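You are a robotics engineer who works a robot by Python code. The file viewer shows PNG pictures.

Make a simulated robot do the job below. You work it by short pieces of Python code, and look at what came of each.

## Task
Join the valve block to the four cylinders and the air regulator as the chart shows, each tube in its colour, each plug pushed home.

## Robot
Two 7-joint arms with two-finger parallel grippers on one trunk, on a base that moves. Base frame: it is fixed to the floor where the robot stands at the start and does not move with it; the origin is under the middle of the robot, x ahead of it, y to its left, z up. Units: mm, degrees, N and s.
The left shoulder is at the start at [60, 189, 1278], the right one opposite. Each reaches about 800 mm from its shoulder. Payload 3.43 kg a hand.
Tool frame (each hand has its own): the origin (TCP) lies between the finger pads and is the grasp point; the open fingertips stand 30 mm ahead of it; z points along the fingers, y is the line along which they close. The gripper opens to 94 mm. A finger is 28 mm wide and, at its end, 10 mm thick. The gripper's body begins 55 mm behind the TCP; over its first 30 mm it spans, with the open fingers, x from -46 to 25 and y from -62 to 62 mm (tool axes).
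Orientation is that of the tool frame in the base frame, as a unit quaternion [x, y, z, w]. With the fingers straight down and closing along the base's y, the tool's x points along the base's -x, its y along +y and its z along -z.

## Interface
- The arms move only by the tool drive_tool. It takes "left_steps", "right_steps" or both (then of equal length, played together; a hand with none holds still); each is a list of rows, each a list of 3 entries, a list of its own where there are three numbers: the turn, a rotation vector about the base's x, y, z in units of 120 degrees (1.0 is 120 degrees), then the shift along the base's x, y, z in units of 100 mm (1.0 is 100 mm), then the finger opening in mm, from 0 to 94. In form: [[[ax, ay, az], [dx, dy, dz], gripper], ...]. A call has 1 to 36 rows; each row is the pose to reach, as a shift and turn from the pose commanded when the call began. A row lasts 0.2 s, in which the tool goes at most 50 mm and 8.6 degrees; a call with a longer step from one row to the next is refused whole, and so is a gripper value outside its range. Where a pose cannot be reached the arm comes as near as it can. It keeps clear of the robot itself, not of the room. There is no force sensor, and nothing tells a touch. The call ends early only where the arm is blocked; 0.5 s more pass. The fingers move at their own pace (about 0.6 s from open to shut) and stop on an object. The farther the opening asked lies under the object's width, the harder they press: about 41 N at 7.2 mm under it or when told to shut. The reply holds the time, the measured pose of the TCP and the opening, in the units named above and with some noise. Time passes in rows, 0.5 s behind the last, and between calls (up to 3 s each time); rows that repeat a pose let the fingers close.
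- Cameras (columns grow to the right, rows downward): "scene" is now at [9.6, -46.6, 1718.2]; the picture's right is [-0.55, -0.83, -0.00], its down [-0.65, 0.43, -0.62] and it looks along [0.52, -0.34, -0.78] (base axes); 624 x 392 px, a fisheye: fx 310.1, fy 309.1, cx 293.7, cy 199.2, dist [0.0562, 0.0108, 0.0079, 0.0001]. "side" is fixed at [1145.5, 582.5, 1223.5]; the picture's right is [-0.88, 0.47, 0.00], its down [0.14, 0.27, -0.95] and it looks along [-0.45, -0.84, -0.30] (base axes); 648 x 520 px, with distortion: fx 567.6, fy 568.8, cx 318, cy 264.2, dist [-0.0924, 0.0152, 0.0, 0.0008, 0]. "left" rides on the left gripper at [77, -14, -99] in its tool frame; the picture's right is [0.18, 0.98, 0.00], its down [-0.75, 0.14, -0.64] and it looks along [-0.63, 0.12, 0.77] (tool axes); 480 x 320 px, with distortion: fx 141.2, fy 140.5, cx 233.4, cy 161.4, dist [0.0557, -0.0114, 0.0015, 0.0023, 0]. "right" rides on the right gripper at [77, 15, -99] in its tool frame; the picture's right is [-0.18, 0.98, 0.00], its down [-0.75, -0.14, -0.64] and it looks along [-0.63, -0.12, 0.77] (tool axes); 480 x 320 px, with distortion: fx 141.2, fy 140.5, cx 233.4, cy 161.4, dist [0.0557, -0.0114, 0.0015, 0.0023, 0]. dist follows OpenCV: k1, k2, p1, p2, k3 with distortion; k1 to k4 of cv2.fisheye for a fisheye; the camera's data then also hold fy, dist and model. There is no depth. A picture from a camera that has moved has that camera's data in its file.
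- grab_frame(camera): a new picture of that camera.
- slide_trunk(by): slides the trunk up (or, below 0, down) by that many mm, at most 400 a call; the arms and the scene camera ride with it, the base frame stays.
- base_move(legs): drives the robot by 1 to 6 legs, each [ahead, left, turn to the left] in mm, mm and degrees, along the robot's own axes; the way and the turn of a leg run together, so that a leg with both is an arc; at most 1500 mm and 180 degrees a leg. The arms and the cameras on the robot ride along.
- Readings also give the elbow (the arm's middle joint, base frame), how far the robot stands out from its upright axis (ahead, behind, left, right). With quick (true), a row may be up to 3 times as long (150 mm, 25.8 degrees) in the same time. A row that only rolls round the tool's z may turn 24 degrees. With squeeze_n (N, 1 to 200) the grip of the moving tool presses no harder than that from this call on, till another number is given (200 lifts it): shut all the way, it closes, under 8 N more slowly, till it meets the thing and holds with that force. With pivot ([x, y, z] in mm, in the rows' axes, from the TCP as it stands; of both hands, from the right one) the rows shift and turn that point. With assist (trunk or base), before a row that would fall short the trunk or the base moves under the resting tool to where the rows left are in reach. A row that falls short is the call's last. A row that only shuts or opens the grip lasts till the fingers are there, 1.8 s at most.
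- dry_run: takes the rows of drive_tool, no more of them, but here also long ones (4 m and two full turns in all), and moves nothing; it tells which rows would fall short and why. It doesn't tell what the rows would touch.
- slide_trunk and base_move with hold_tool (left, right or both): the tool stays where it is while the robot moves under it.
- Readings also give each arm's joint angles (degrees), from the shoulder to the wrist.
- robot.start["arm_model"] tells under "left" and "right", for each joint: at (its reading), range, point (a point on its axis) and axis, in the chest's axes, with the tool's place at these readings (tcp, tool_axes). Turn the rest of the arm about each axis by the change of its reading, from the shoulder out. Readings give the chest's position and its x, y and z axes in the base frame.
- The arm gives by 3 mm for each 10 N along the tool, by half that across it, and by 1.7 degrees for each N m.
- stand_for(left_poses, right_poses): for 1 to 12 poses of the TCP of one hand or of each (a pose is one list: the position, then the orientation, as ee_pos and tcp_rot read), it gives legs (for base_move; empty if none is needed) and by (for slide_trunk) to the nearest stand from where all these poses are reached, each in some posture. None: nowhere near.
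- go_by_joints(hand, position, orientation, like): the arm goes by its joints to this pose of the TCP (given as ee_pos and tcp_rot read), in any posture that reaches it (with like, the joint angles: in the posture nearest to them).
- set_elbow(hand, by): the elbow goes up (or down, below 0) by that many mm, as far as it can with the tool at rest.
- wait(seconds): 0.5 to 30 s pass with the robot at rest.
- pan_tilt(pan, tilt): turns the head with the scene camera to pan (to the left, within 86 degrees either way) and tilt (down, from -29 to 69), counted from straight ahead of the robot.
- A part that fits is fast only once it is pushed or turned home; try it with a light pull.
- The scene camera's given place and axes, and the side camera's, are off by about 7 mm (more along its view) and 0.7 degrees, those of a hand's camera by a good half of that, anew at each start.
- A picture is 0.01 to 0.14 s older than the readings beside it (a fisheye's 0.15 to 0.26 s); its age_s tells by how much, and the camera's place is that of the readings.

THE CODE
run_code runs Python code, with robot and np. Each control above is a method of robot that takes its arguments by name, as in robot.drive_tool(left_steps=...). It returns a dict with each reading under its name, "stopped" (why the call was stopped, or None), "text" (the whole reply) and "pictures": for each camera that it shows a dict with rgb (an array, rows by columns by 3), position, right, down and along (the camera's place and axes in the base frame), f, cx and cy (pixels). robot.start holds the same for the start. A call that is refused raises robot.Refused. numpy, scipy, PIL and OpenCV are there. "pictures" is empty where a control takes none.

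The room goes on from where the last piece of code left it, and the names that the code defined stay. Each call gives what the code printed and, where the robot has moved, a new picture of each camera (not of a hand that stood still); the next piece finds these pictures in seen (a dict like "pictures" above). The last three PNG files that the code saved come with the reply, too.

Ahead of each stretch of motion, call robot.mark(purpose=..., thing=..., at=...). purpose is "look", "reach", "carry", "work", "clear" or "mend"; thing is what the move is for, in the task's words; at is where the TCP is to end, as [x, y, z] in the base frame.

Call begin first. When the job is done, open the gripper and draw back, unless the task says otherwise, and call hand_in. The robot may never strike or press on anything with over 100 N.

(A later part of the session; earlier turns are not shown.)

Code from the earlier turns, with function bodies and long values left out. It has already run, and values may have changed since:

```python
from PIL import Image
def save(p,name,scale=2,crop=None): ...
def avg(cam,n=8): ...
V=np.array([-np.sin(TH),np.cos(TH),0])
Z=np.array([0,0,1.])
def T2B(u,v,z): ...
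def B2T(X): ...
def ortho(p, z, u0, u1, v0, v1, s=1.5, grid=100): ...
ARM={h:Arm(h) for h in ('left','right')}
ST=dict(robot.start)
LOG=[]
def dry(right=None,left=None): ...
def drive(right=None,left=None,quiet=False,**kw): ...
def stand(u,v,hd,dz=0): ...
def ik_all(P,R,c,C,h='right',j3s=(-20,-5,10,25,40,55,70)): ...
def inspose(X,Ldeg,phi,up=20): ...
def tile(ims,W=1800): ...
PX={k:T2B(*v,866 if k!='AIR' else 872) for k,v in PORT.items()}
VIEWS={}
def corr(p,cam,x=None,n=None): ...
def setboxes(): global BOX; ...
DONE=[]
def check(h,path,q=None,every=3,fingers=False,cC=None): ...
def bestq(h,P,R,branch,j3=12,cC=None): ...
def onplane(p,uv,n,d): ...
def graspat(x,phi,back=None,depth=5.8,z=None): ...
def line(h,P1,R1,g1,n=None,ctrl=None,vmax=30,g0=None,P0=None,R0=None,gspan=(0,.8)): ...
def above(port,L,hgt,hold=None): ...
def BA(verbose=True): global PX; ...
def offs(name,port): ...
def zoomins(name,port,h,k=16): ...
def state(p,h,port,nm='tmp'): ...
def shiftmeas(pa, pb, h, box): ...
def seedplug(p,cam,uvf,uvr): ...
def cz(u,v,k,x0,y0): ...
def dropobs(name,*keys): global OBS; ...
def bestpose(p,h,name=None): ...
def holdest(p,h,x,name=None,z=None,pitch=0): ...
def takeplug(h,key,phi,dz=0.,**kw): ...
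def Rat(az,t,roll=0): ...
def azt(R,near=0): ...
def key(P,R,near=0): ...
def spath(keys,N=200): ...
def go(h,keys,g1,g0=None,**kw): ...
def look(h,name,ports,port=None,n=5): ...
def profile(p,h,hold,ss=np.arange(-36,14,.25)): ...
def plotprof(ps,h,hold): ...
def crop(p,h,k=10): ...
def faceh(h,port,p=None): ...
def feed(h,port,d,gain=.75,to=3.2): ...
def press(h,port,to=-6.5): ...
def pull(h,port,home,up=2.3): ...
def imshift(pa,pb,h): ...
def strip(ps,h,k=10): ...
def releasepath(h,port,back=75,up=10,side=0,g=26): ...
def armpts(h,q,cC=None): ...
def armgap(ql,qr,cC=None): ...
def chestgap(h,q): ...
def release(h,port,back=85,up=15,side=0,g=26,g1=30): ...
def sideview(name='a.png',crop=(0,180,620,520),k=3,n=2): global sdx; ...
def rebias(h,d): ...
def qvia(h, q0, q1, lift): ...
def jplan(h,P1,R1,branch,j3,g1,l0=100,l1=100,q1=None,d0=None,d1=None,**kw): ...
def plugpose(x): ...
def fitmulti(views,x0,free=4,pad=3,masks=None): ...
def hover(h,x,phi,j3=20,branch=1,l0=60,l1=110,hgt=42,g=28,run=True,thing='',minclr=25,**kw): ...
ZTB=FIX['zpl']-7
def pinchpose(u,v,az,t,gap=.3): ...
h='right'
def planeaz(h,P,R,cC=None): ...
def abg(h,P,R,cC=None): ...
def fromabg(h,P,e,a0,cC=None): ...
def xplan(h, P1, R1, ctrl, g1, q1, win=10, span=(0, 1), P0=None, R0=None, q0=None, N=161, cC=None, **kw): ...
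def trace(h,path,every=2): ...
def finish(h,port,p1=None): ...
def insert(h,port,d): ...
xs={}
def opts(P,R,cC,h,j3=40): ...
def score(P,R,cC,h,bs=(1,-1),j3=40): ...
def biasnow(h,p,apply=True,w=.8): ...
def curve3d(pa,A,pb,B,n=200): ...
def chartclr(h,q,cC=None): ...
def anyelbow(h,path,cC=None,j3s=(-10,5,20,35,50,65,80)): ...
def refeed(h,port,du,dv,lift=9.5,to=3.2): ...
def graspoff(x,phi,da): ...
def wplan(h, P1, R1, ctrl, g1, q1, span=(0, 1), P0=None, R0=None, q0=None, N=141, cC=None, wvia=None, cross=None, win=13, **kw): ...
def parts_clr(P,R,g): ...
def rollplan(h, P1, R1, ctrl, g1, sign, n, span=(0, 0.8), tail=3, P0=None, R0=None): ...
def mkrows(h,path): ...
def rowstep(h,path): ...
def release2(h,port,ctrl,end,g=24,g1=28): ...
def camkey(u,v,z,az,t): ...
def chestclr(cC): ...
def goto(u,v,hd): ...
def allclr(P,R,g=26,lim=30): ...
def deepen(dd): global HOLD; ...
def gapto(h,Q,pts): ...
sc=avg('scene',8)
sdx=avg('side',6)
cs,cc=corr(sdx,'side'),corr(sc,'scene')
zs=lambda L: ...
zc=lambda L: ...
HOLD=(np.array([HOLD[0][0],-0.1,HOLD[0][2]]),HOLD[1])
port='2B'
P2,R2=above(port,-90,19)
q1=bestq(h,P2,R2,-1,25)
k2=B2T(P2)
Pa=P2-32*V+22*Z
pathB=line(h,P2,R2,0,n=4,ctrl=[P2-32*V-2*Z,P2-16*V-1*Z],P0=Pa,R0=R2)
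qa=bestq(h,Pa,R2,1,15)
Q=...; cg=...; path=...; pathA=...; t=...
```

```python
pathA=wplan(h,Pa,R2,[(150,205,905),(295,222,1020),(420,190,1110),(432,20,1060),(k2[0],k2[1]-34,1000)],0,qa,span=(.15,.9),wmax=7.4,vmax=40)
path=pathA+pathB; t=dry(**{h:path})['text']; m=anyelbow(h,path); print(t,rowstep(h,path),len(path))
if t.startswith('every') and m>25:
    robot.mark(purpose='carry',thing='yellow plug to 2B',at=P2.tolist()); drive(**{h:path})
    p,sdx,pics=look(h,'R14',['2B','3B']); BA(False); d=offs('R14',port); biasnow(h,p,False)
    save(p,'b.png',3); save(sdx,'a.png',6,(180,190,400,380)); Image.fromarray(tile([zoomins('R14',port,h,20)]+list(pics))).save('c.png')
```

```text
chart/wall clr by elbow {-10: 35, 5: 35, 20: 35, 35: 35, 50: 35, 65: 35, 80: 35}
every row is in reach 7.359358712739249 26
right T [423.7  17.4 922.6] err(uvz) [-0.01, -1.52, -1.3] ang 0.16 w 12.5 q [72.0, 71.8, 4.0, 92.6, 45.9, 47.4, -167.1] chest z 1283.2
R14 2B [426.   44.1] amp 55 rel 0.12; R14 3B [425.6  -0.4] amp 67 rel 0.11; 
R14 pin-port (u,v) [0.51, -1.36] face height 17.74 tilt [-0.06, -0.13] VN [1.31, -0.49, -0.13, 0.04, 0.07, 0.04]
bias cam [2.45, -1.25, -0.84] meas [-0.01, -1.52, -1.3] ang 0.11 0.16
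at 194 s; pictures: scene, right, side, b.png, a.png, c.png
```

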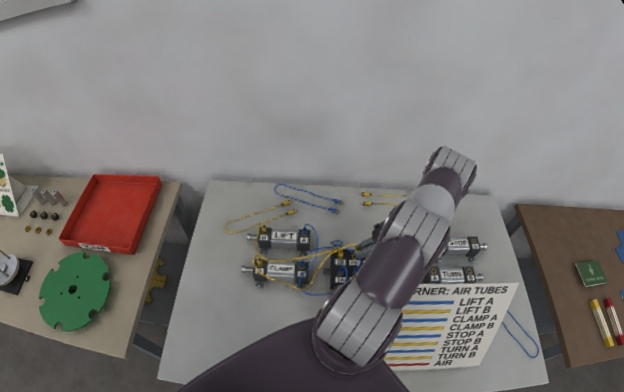

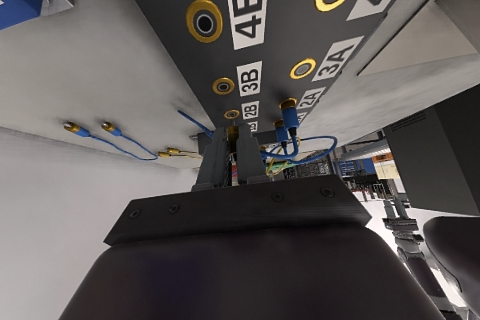

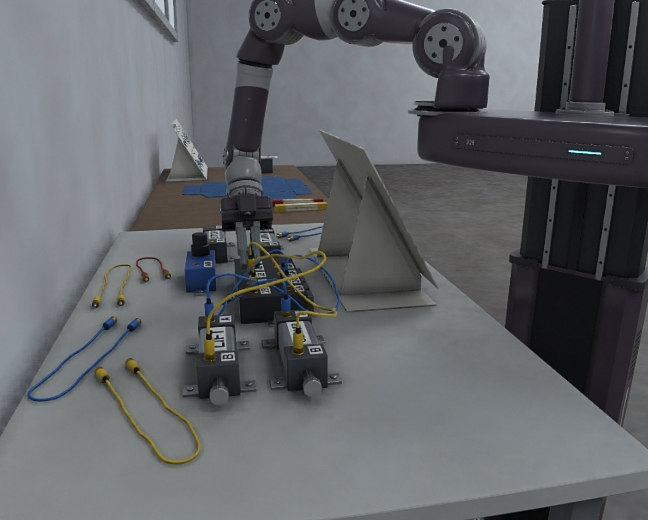

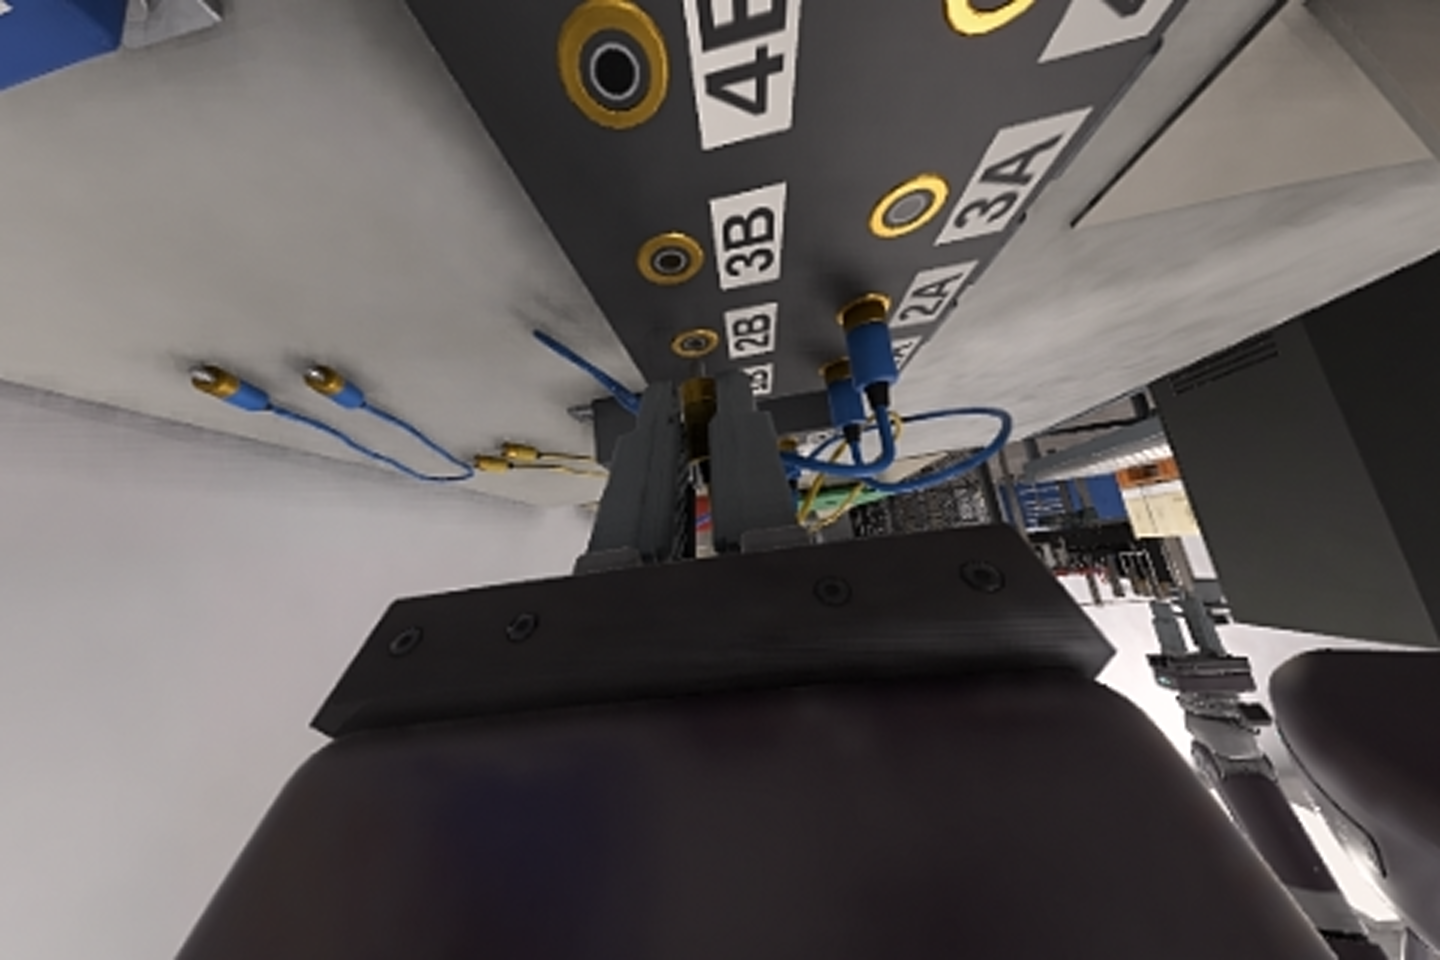

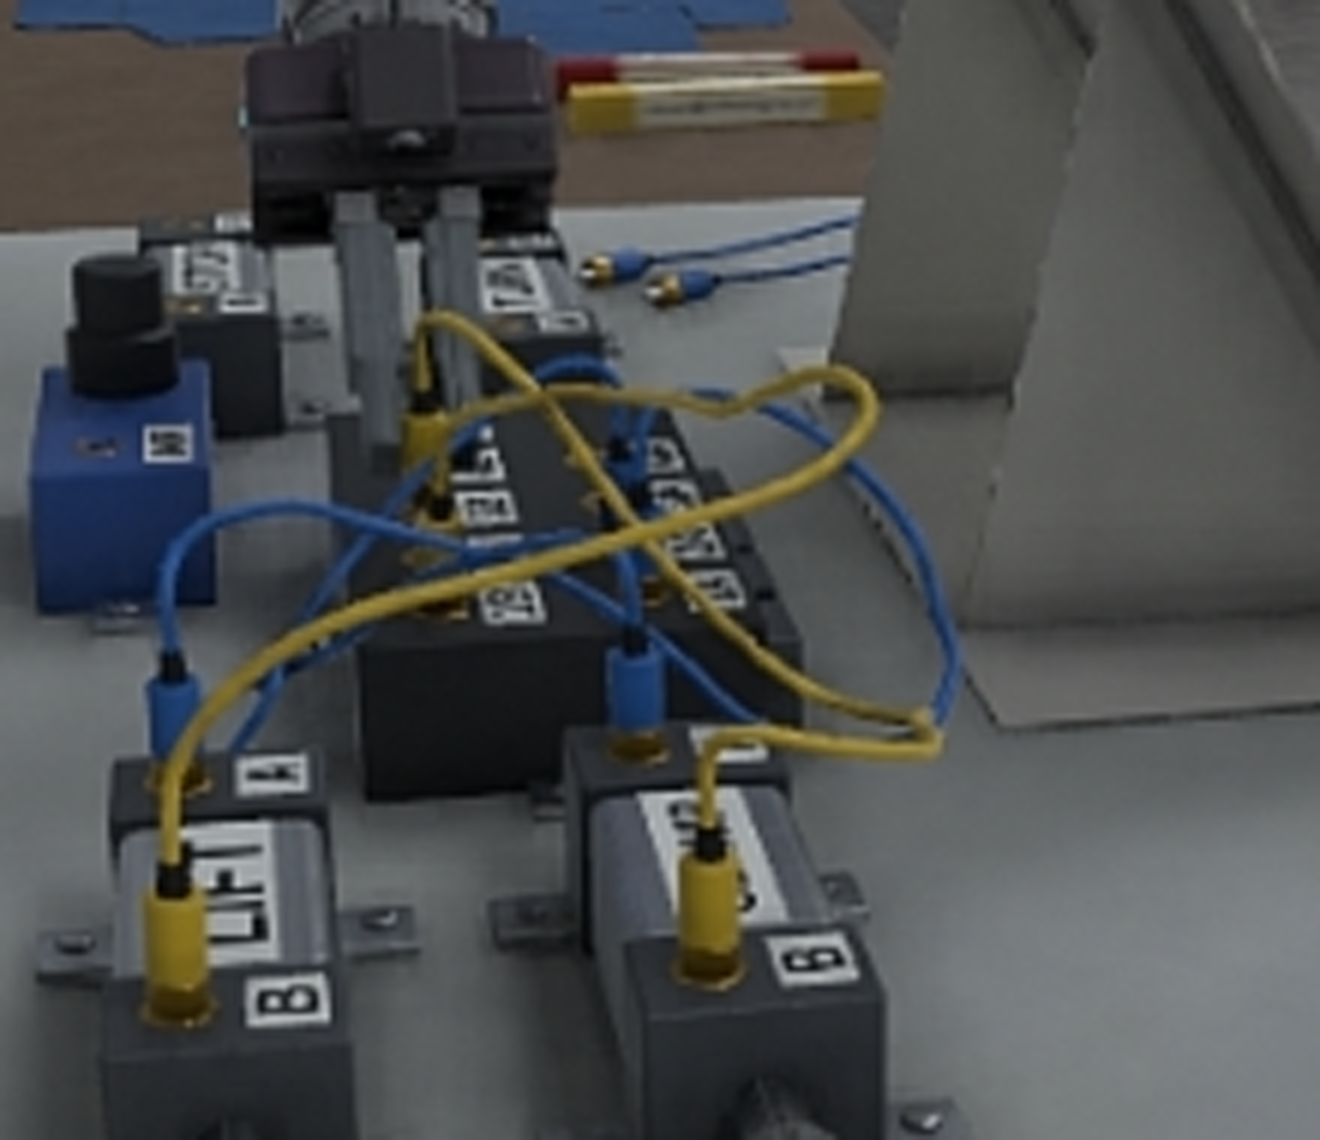

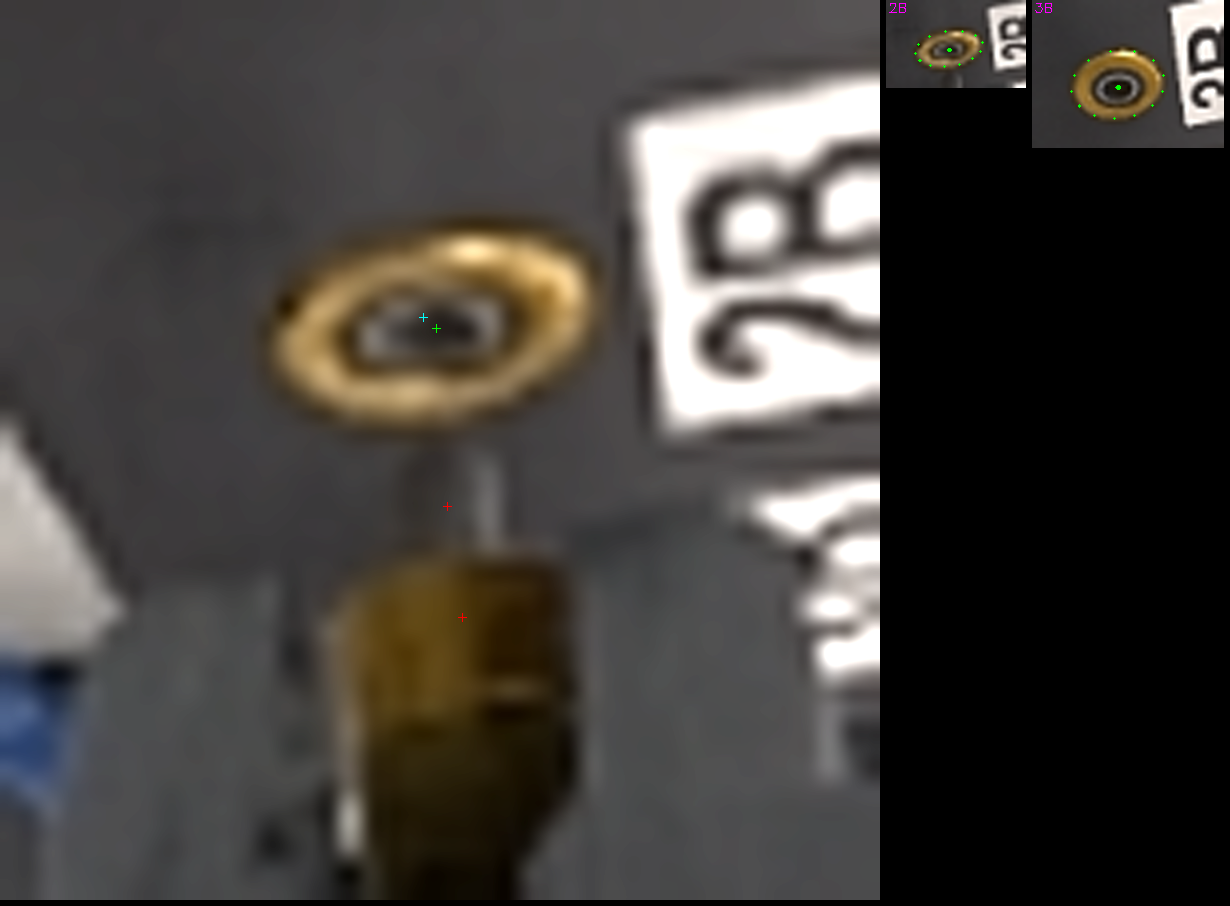

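```python
d[0]-=.15
ok,ps=insert(h,port,d); Image.fromarray(strip(ps,h)).save('c.png'); print(ok)
```

```text
right T [424.1  19.  909.2] err(uvz) [0.54, -0.96, 1.08] ang 0.41 w 12.5 q [72.1, 74.3, 4.2, 90.2, 46.3, 47.6, -167.8] chest z 1283.7
   face h 4.74 (cmd 3.20) lag 1.54 lateral [0.19, 0.54]
right T [424.7  19.3 904.8] err(uvz) [1.18, -0.66, 6.38] ang 0.92 w 12.5 q [72.3, 75.5, 4.3, 89.0, 46.5, 47.9, -168.2] chest z 1282.3
   face h 0.33 (cmd -6.50) lag 6.83 lateral [0.01, 1.05]
right T [424.9  19.9 905.2] err(uvz) [1.41, -0.07, -2.62] ang 0.21 w 12.5 q [71.9, 74.3, 4.8, 90.2, 46.6, 46.7, -168.1] chest z 1282.5
   face h -0.36 (cmd 2.90) lag -3.26 lateral [0.23, 1.02]
   shift press->pull px [-0.07999999821186066, -0.5799999833106995]
True
at 197 s; pictures: scene, right, side, c.png
```

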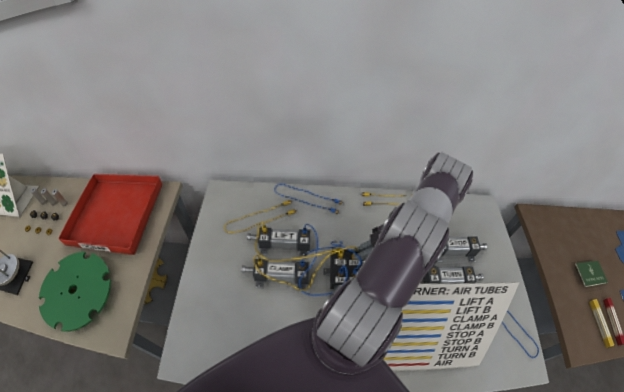

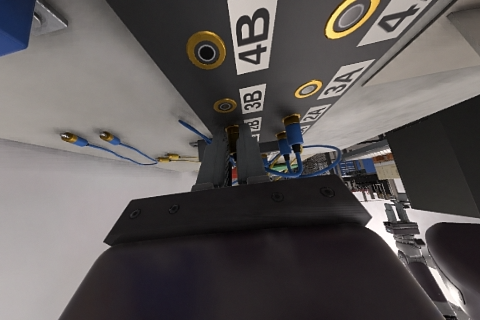

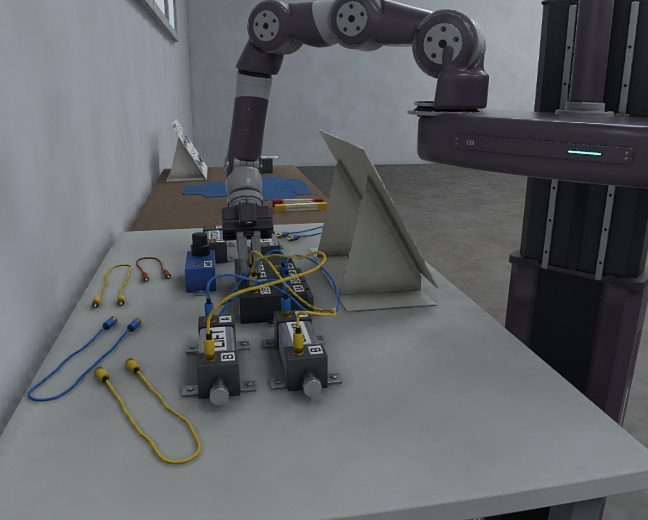

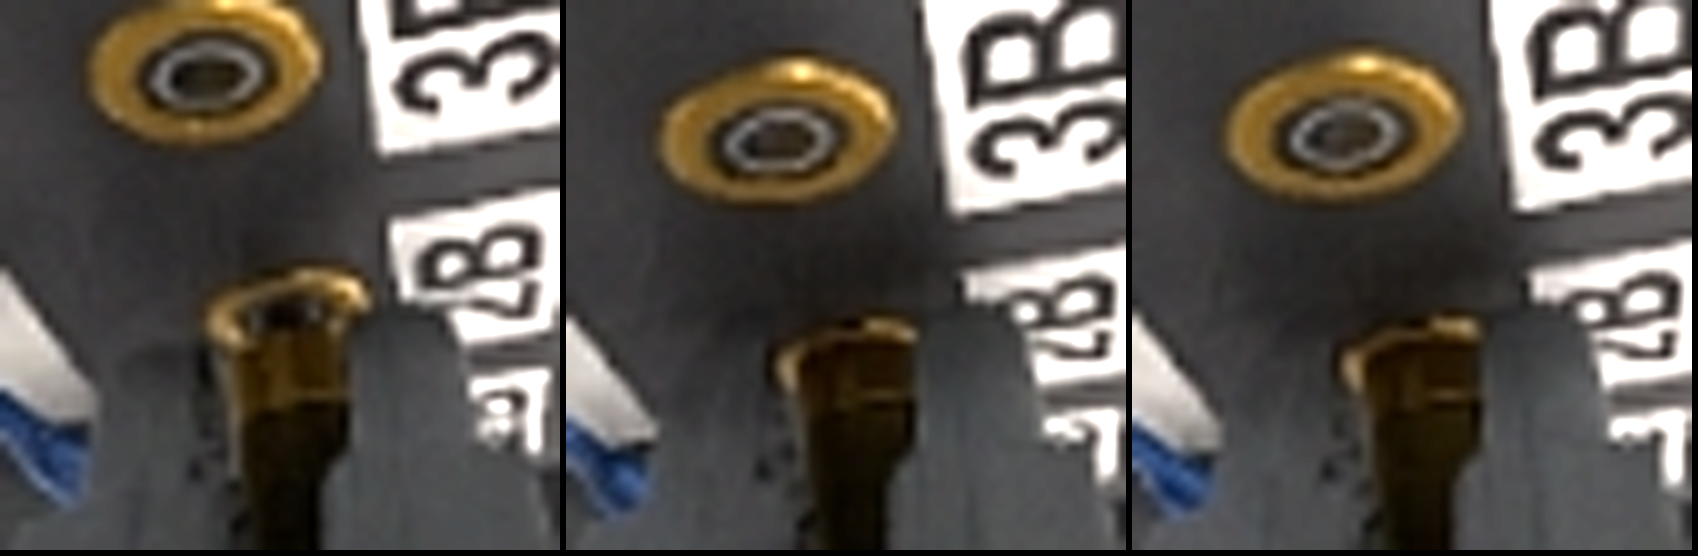

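```python
pr=avg(h,6); sdx=avg('side',8); sc=avg('scene',8)
print(ST['trunk travel left (down, up)'])
A=ortho(corr(sdx,'side'),ZTB+4,0,760,-600,600,1.3,100); Image.fromarray(A).save('a.png')
B=ortho(corr(sc,'scene'),ZTB+4,0,760,-600,600,1.3,100); Image.fromarray(B).save('b.png')
save(sdx,'c.png',6,(20,220,320,400))
```

```text
[-855.0, 135.0]
at 197 s; pictures: a.png, b.png, c.png
```

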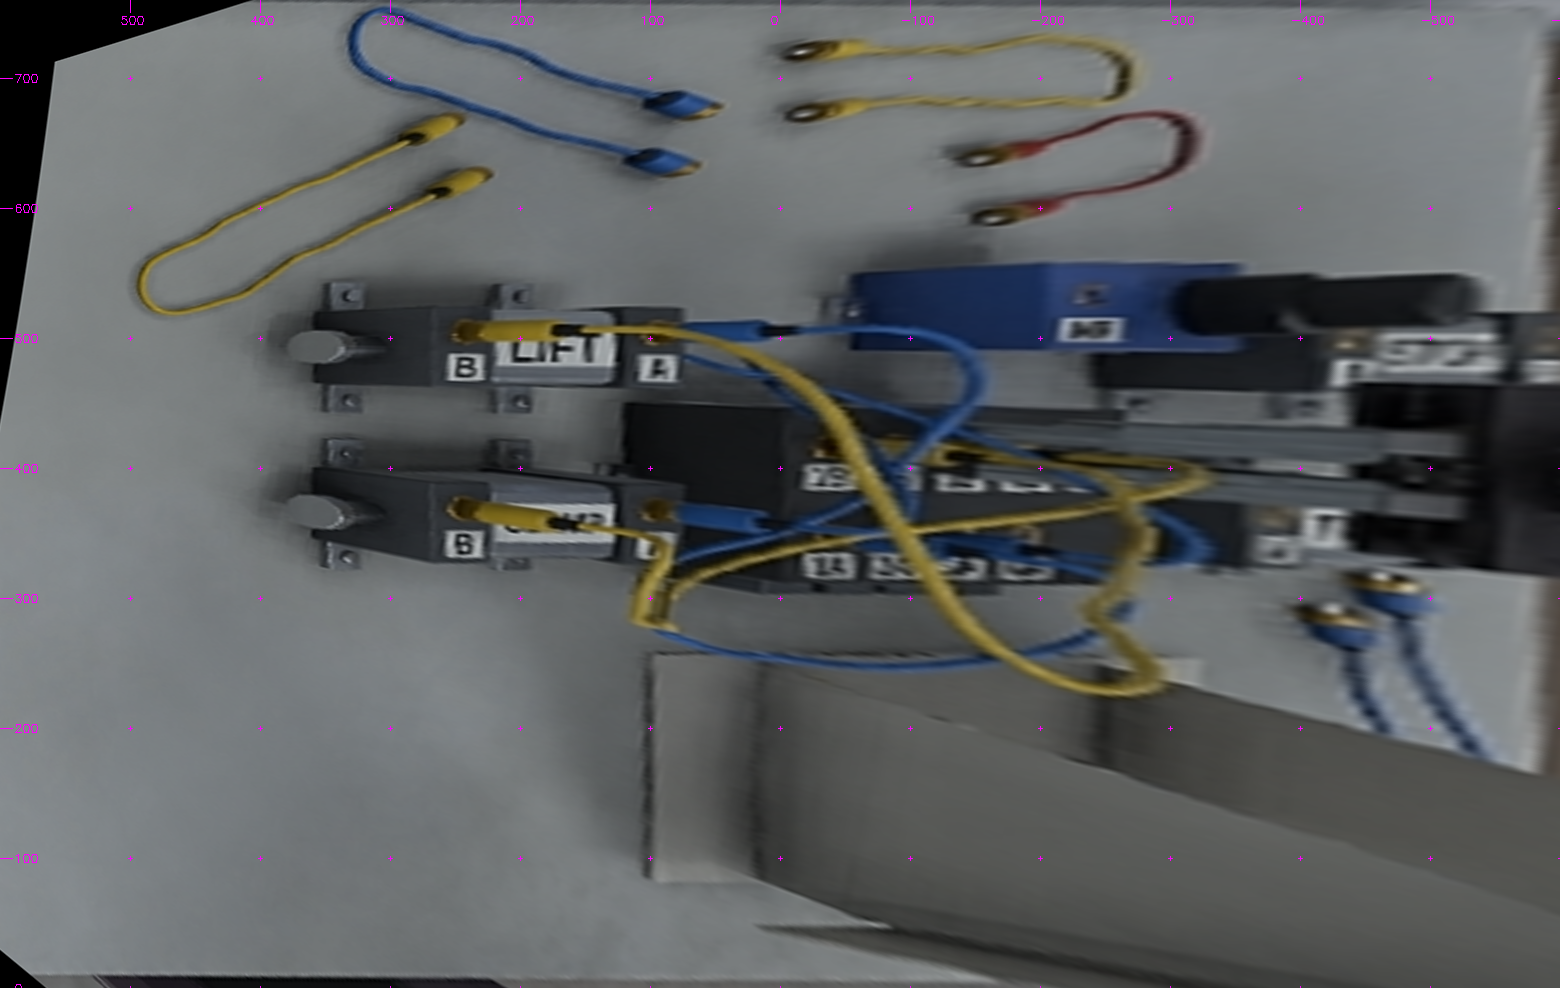

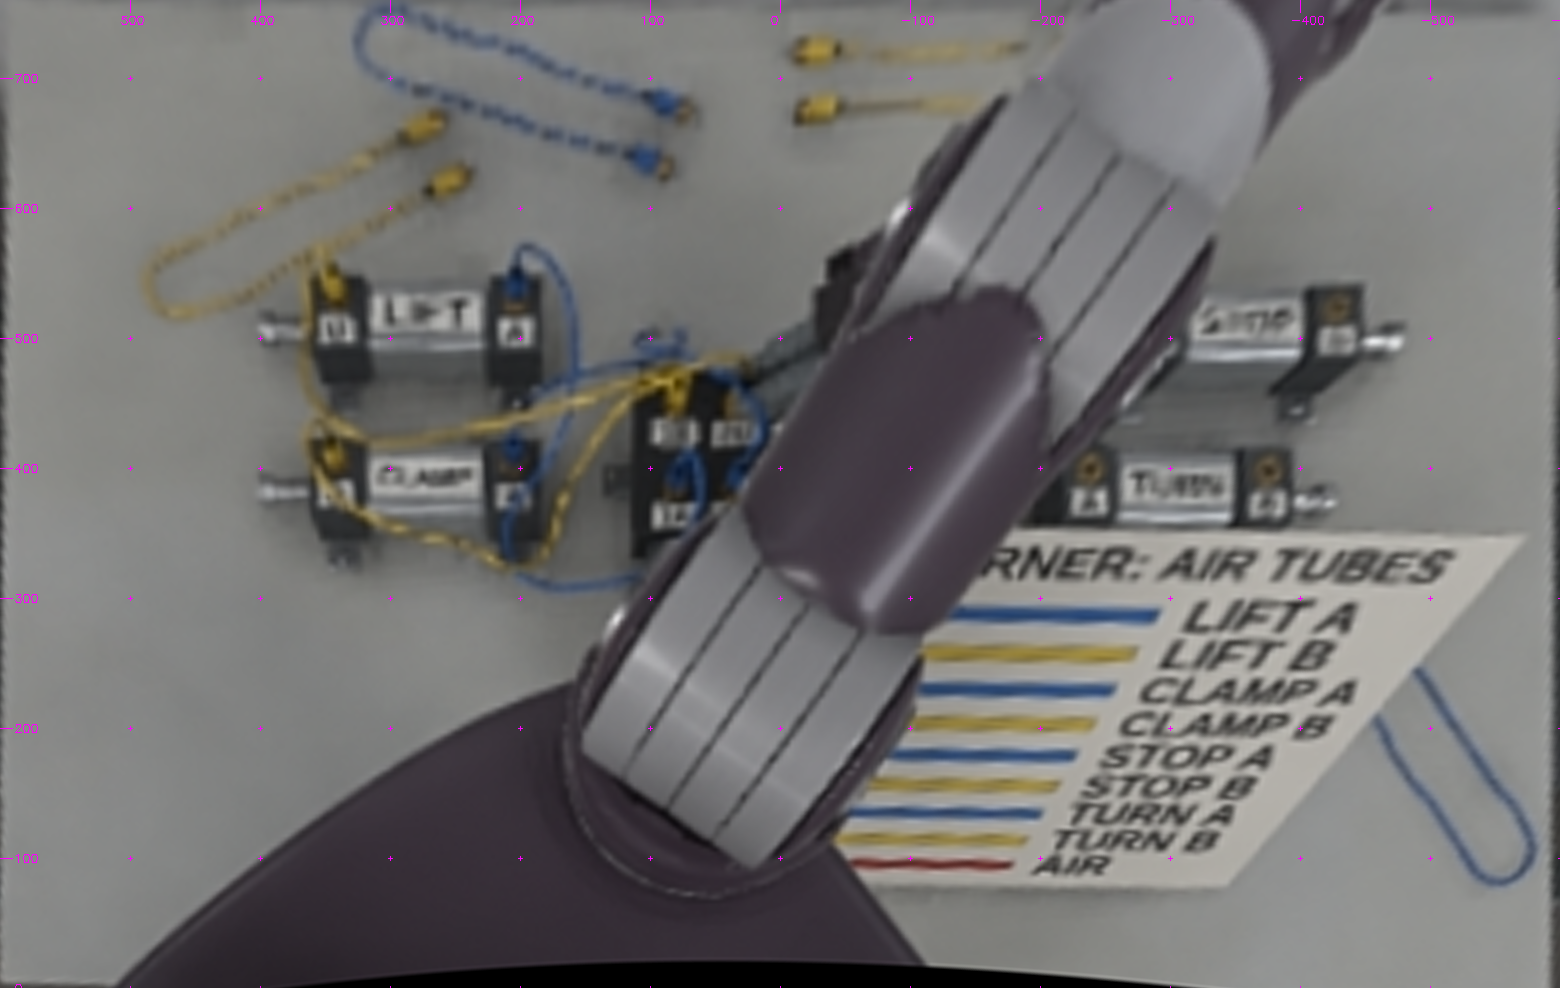

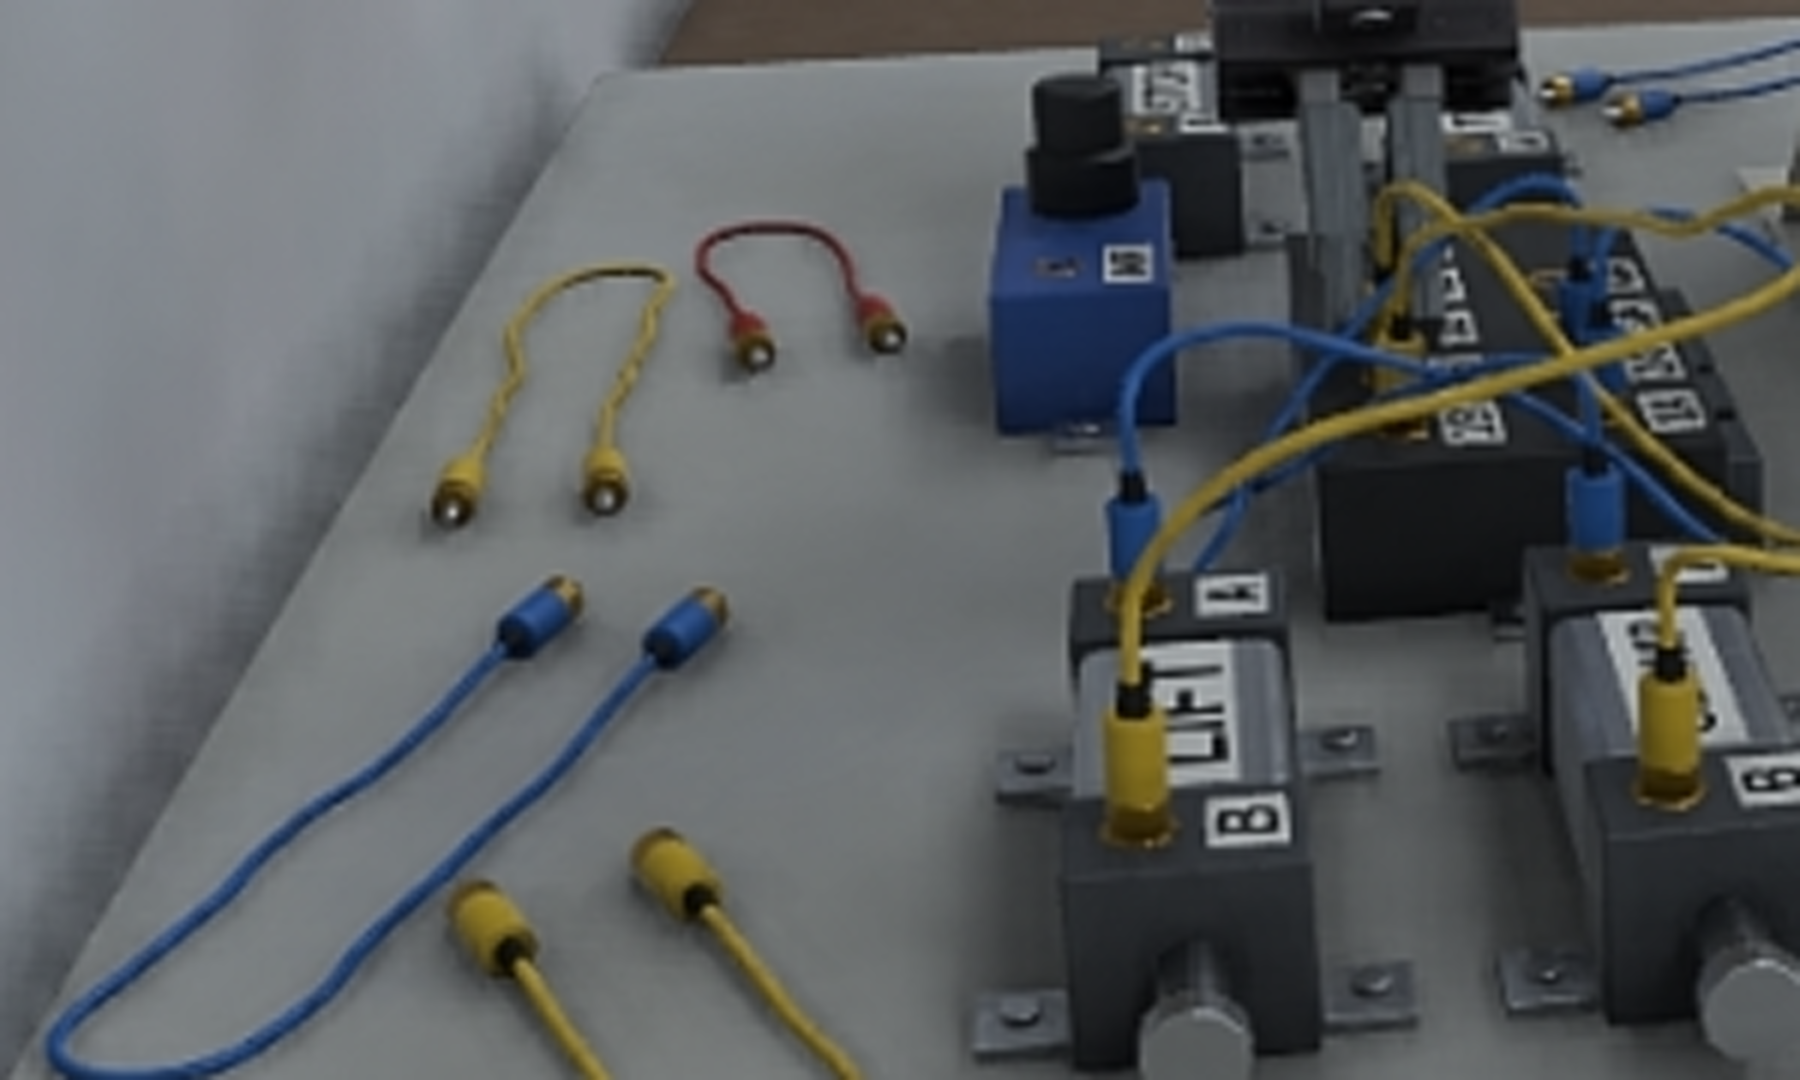

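```python
z6=lambda a,b:cz(a,b,6,20,220)
seeds={'Y2n':((657,852),(697,895)),'Y2f':((474,905),(512,953)),'B1n':((706,607),(667,645)),'B1f':((560,597),(522,636)),'Y1n':((606,495),(606,466)),'Y1f':((452,506),(467,476)),'Rn':((885,336),(872,312)),'Rf':((756,353),(746,328)),'B4n':((1622,110),(1665,102)),'B4f':((1553,90),(1595,84))}
allp=[]
for k,(a,b) in seeds.items():
    x0=seedplug(sdx,'side',z6(*a),z6(*b)); vs=[('b','side',sdx)]
    if k[:2] in ('Y2','B1','Y1'): vs.append(('c','scene',sc))
    if k[:2]=='B1': vs.append(('a','right',pr))
    print(k,x0,end=' '); xs[k],pics=fitmulti(vs,list(x0[:3])+[0,0],3); allp+=pics
Image.fromarray(tile(allp)).save('c.png')
```

```text
Y2n [624.3 239.8 -63.2] fit [624.2, 241.4, -63.5, 0.0, 0.0] rms 0.85
Y2f [665.4 261.1 -63.2] fit [665.1, 262.0, -63.8, 0.0, 0.0] rms 0.93
B1n [ 629.3   83.1 -107.1] fit [628.1, 86.4, -108.9, 0.0, 0.0] rms 1.03
B1f [ 673.4   67.9 -103.5] fit [671.5, 71.4, -109.1, 0.0, 0.0] rms 1.22
Y1n [671.4 -14.8  97.8] fit [671.4, -13.4, 97.5, 0.0, 0.0] rms 0.82
Y1f [719.  -13.7  89.9] fit [718.2, -10.3, 91.5, 0.0, 0.0] rms 0.81
Rn [ 592.9 -158.6  102.8] fit [592.3, -159.0, 106.8, 0.0, 0.0] rms 0.82
Rf [ 637.5 -148.   102.4] fit [637.6, -148.6, 104.6, 0.0, 0.0] rms 0.85
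B4n [ 288.7 -415.7   25.5] fit [291.6, -413.6, 22.6, 0.0, 0.0] rms 1.10
B4f [ 314.7 -456.2   19.1] fit [316.7, -450.3, 29.0, 0.0, 0.0] rms 1.16
at 197 s; pictures: c.png
```

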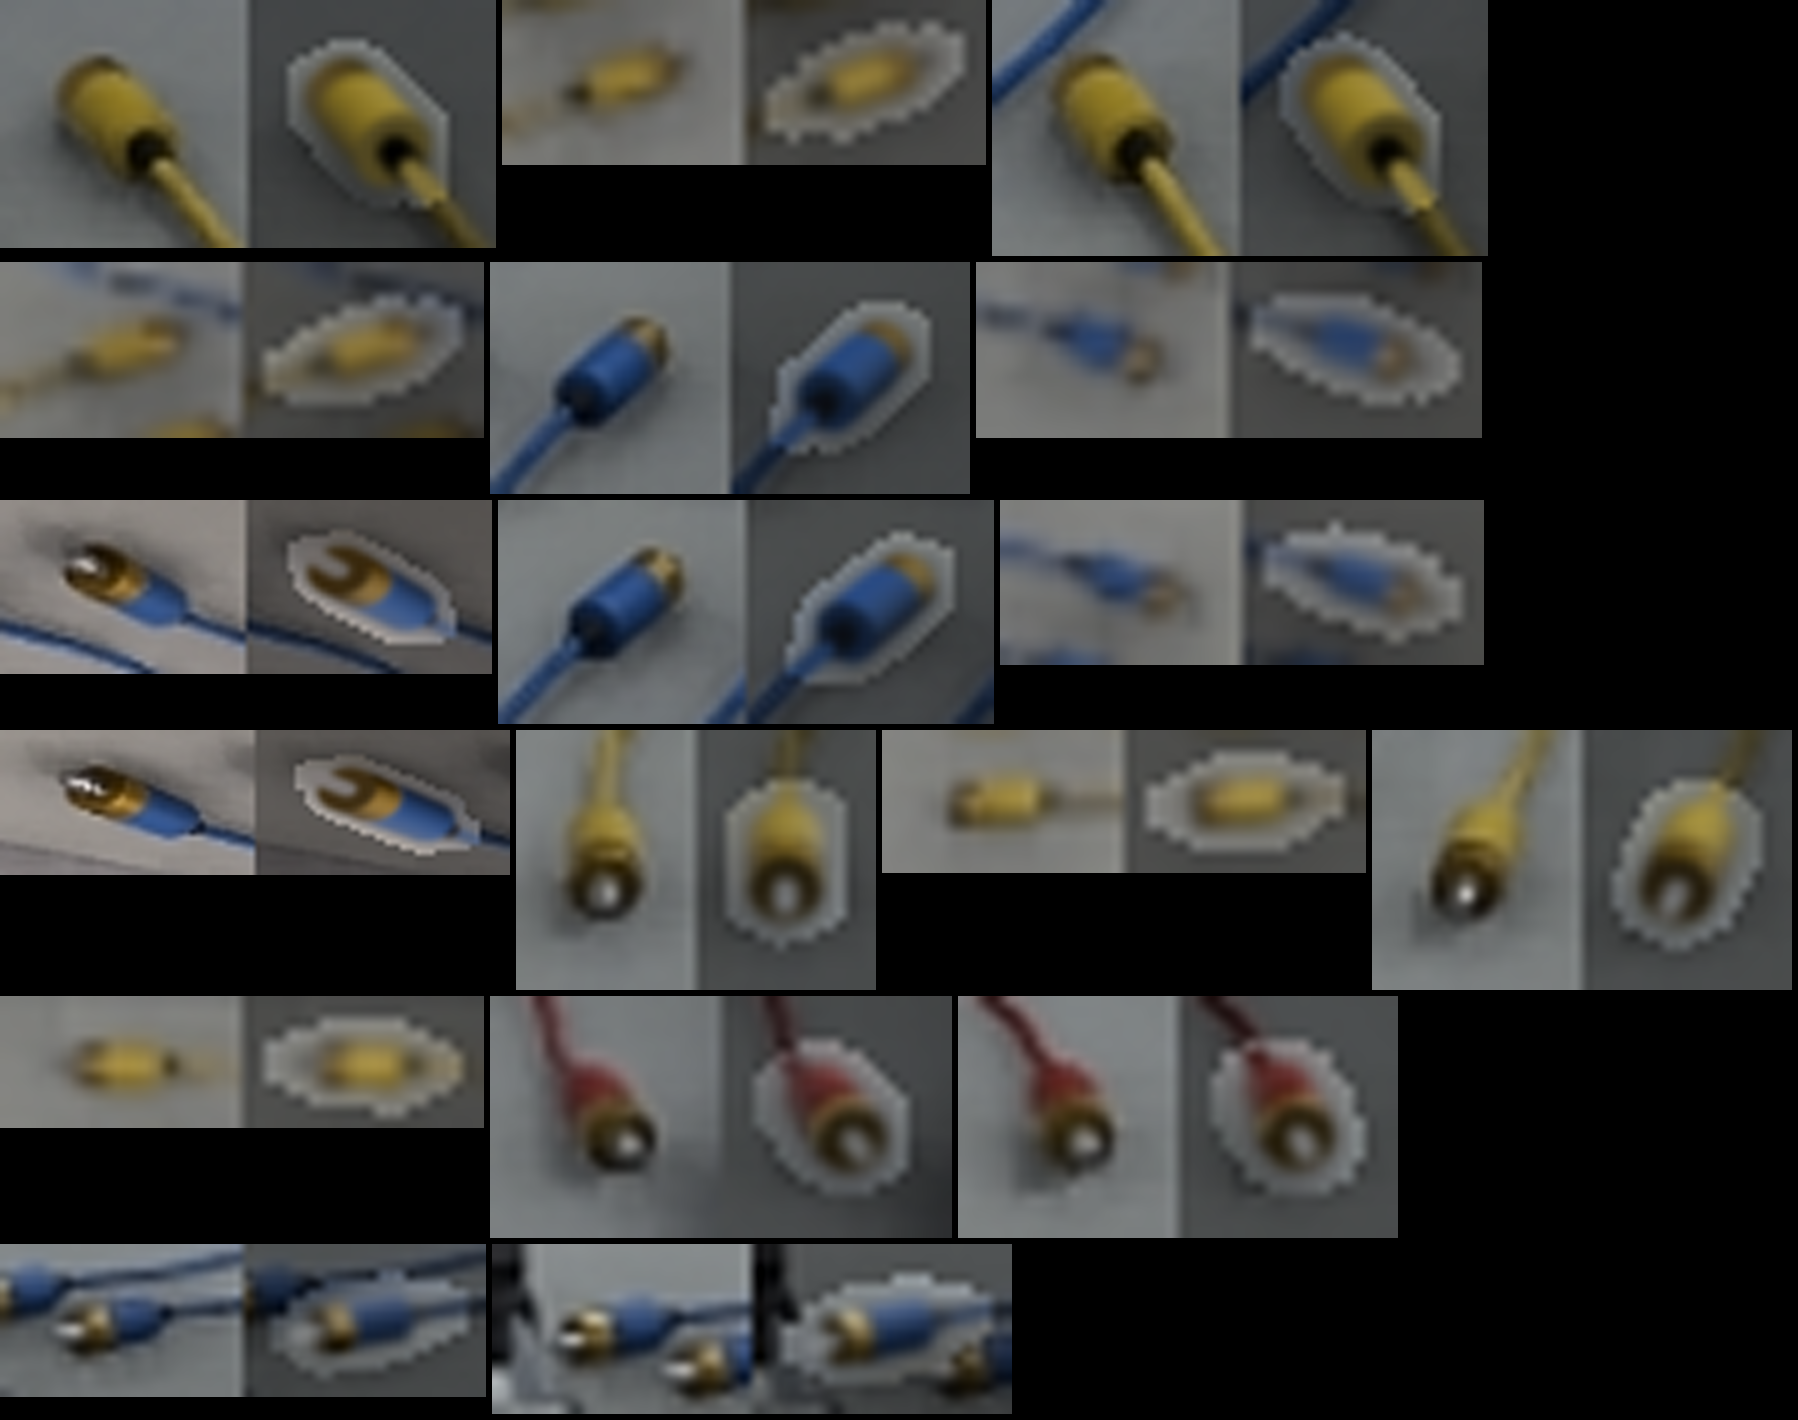

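```python
def baseclr(u,v,hd):
    c,s=np.cos(np.radians(hd)),np.sin(np.radians(hd)); out=[]
    for sg in (1,-1):
        for lu in (65,105):
            for lv in (543,585):
                d=np.array([lu-u,sg*lv-v]); a=np.abs([d@[c,s],d@[-s,c]])-257; out.append(np.linalg.norm(np.maximum(a,0))+min(a.max(),0))
    col=min(-(u-85*c+k*110*s) for k in (1,-1))
    return min(out),col
def okstand(u,v,hd,dz,m=35):
    b,col=baseclr(u,v,hd)
    if b<15 or col<22: return False
    cC=stand(u,v,hd,dz)
    return chestclr(cC)>=m
ST_ALL=[(u,v,hd,dz) for hd in range(-45,46,15) for u in range(-120,61,20) for v in range(-300,301,50) for dz in (60,0,-50,-100) if okstand(u,v,hd,dz)]
print(len(ST_ALL))
def quick(P,R,cC,h,bs=(1,-1)):
    best=(-999,None)
    for q in ik_all(P,R,*cC,h,j3s=(-10,10,30)):
        if np.sign(q[5]) not in bs: continue
        m=np.minimum(q-ARM[h].rng[:,0],ARM[h].rng[:,1]-q); W=cC[1].T@(P-205*R[:,2]-cC[0])-[58.3,190.3 if h=='left' else -187.4,.5]
        s=min(m[[0,1,4,5,6]].min()*4,594-np.linalg.norm(W))
        if s>best[0]: best=(s,q)
    return best
for k,da in (('Y2n',0),('B1n',9),('Y1n',-9),('Rn',-7),('Rf',-9),('B4n',0),('B4f',0)):
    P,R=graspat(graspoff(xs[k],44,da),44)
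    for hh in ('right','left'):
        r=sorted([(quick(P,R,stand(*s),hh)[0],s) for s in ST_ALL],key=lambda a:-a[0]); n=sum(a[0]>10 for a in r)
        print(k,hh,n,[(round(a),s) for a,s in r[:4] if a>-999])
```

```text
1588
Y2n right 9 [(70, (-80, 300, 45, -100)), (53, (-100, 300, 45, -100)), (50, (-80, 300, 45, -50)), (35, (-120, 300, 45, -100))]
Y2n left 305 [(111, (-40, 200, -30, -100)), (109, (-80, 300, -45, -100)), (107, (-60, 200, -45, -100)), (106, (-40, 250, -30, -100))]
B1n right 0 []
B1n left 12 [(36, (-40, 150, -45, -100)), (36, (-40, 200, -45, -100)), (31, (-40, 250, -45, -100)), (22, (-20, 200, -30, -100))]
Y1n right 0 []
Y1n left 0 []
Rn right 3 [(16, (-20, -250, 30, 0)), (11, (-80, -300, 45, -50)), (10, (-100, -300, 45, -100)), (9, (-60, -250, 45, 0))]
Rn left 0 []
Rf right 0 []
Rf left 0 []
B4n right 1188 [(202, (40, -200, 0, 60)), (195, (20, -200, 0, 0)), (194, (-40, -200, 15, -50)), (190, (20, -200, 0, 60))]
B4n left 269 [(107, (-120, -300, 15, -100)), (105, (-80, -300, 30, -100)), (103, (-100, -250, 0, -100)), (103, (-80, -250, 0, -100))]
B4f right 1014 [(202, (60, -250, 0, 60)), (192, (-20, -250, 15, -50)), (191, (0, -250, 15, 0)), (185, (-20, -250, 15, 0))]
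B4f left 108 [(90, (-120, -250, -30, -100)), (87, (-120, -250, -30, -50)), (82, (-100, -250, -30, -100)), (82, (-120, -200, -45, -50))]
at 197 s; pictures: none, as the robot has not moved
```

```python
DONE.append('2B'); setboxes(); DONE.remove('2B')
tk=[('Y2n',graspat(xs['Y2n'],42)),('B1n',graspat(graspoff(xs['B1n'],44,7),44)),('3B',inspose(PX['3B'],-10,42,up=0)),('3A',inspose(PX['3A'],-47,42,up=0))]
res=[]
for hd in (-30,-35,-40,-45,-50):
  for u in (-60,-45,-30,-15,0):
    for v in (140,170,200,230):
      for dz in (-60,-100,-140):
        if not okstand(u,v,hd,dz,40): continue
        cC=stand(u,v,hd,dz); s=[quick(*t[1],cC,'left') for t in tk]
        if min(a[0] for a in s)<0: continue
        cl=min(chartclr('left',a[1],cC) for a in s[2:])
        res.append((min([a[0] for a in s]+[cl]),(u,v,hd,dz),round(cl),round(chestclr(cC)),np.round(baseclr(u,v,hd)),[round(a[0]) for a in s]))
res.sort(key=lambda r:-r[0])
for r in res[:12]: print(r[1:])
cC=stand(*res[0][1])
for k,t in tk: print(k,opts(*t,cC,'left',20),allclr(*t))
```

```text
Traceback (most recent call last):
  File "code150", line 15, in <module>
    cC=stand(*res[0][1])
              ~~~^^^
IndexError: list index out of range
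at 197 s; pictures: none, as the robot has not moved
```

```python
from PIL import Image
for cam in ['scene','side','right']:
    p=avg(cam,4); im=Image.fromarray(np.clip(p['rgb'],0,255).astype('uint8')); im=im.resize((im.width*2,im.height*2),Image.LANCZOS); im.save(f'/tmp/now_{cam}.png')
print(xs); print(PX.keys()); print(DONE); print(ST_ALL if 'ST_ALL' in globals() and len(str(ST_ALL))<1500 else '')
```

```text
{'Y3a': array([ 231.8,  271.9, -167.9,    0. ,    0. ]), 'Y3b': array([219.8, 486.4,  33.7,   0. ,   0. ]), 'Y4b': array([  89.2,  156.6, -128.8,    0. ,    0. ]), 'Y2n': array([624.2, 241.4, -63.5,   0. ,   0. ]), 'Y2f': array([665.1, 262. , -63.8,   0. ,   0. ]), 'B1n': array([ 628.1,   86.4, -108.9,    0. ,    0. ]), 'B1f': array([ 671.5,   71.4, -109.1,    0. ,    0. ]), 'Y1n': array([671.4, -13.4,  97.5,   0. ,   0. ]), 'Y1f': array([718.2, -10.3,  91.5,   0. ,   0. ]), 'Rn': array([ 592.3, -159. ,  106.8,    0. ,    0. ]), 'Rf': array([ 637.6, -148.6,  104.6,    0. ,    0. ]), 'B4n': array([ 291.6, -413.6,   22.6,    0. ,    0. ]), 'B4f': array([ 316.7, -450.3,   29. ,    0. ,    0. ])}
dict_keys(['1A', '1B', '2A', '2B', '3A', '3B', '4A', '4B', 'P', 'LA', 'LB', 'CA', 'CB', 'SA', 'SB', 'TA', 'TB', 'AIR'])
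['CA', '2A', '1A', 'LA', 'CB', '1B', 'LB']
at 197 s; pictures: now_scene.png, now_side.png, now_right.png
```

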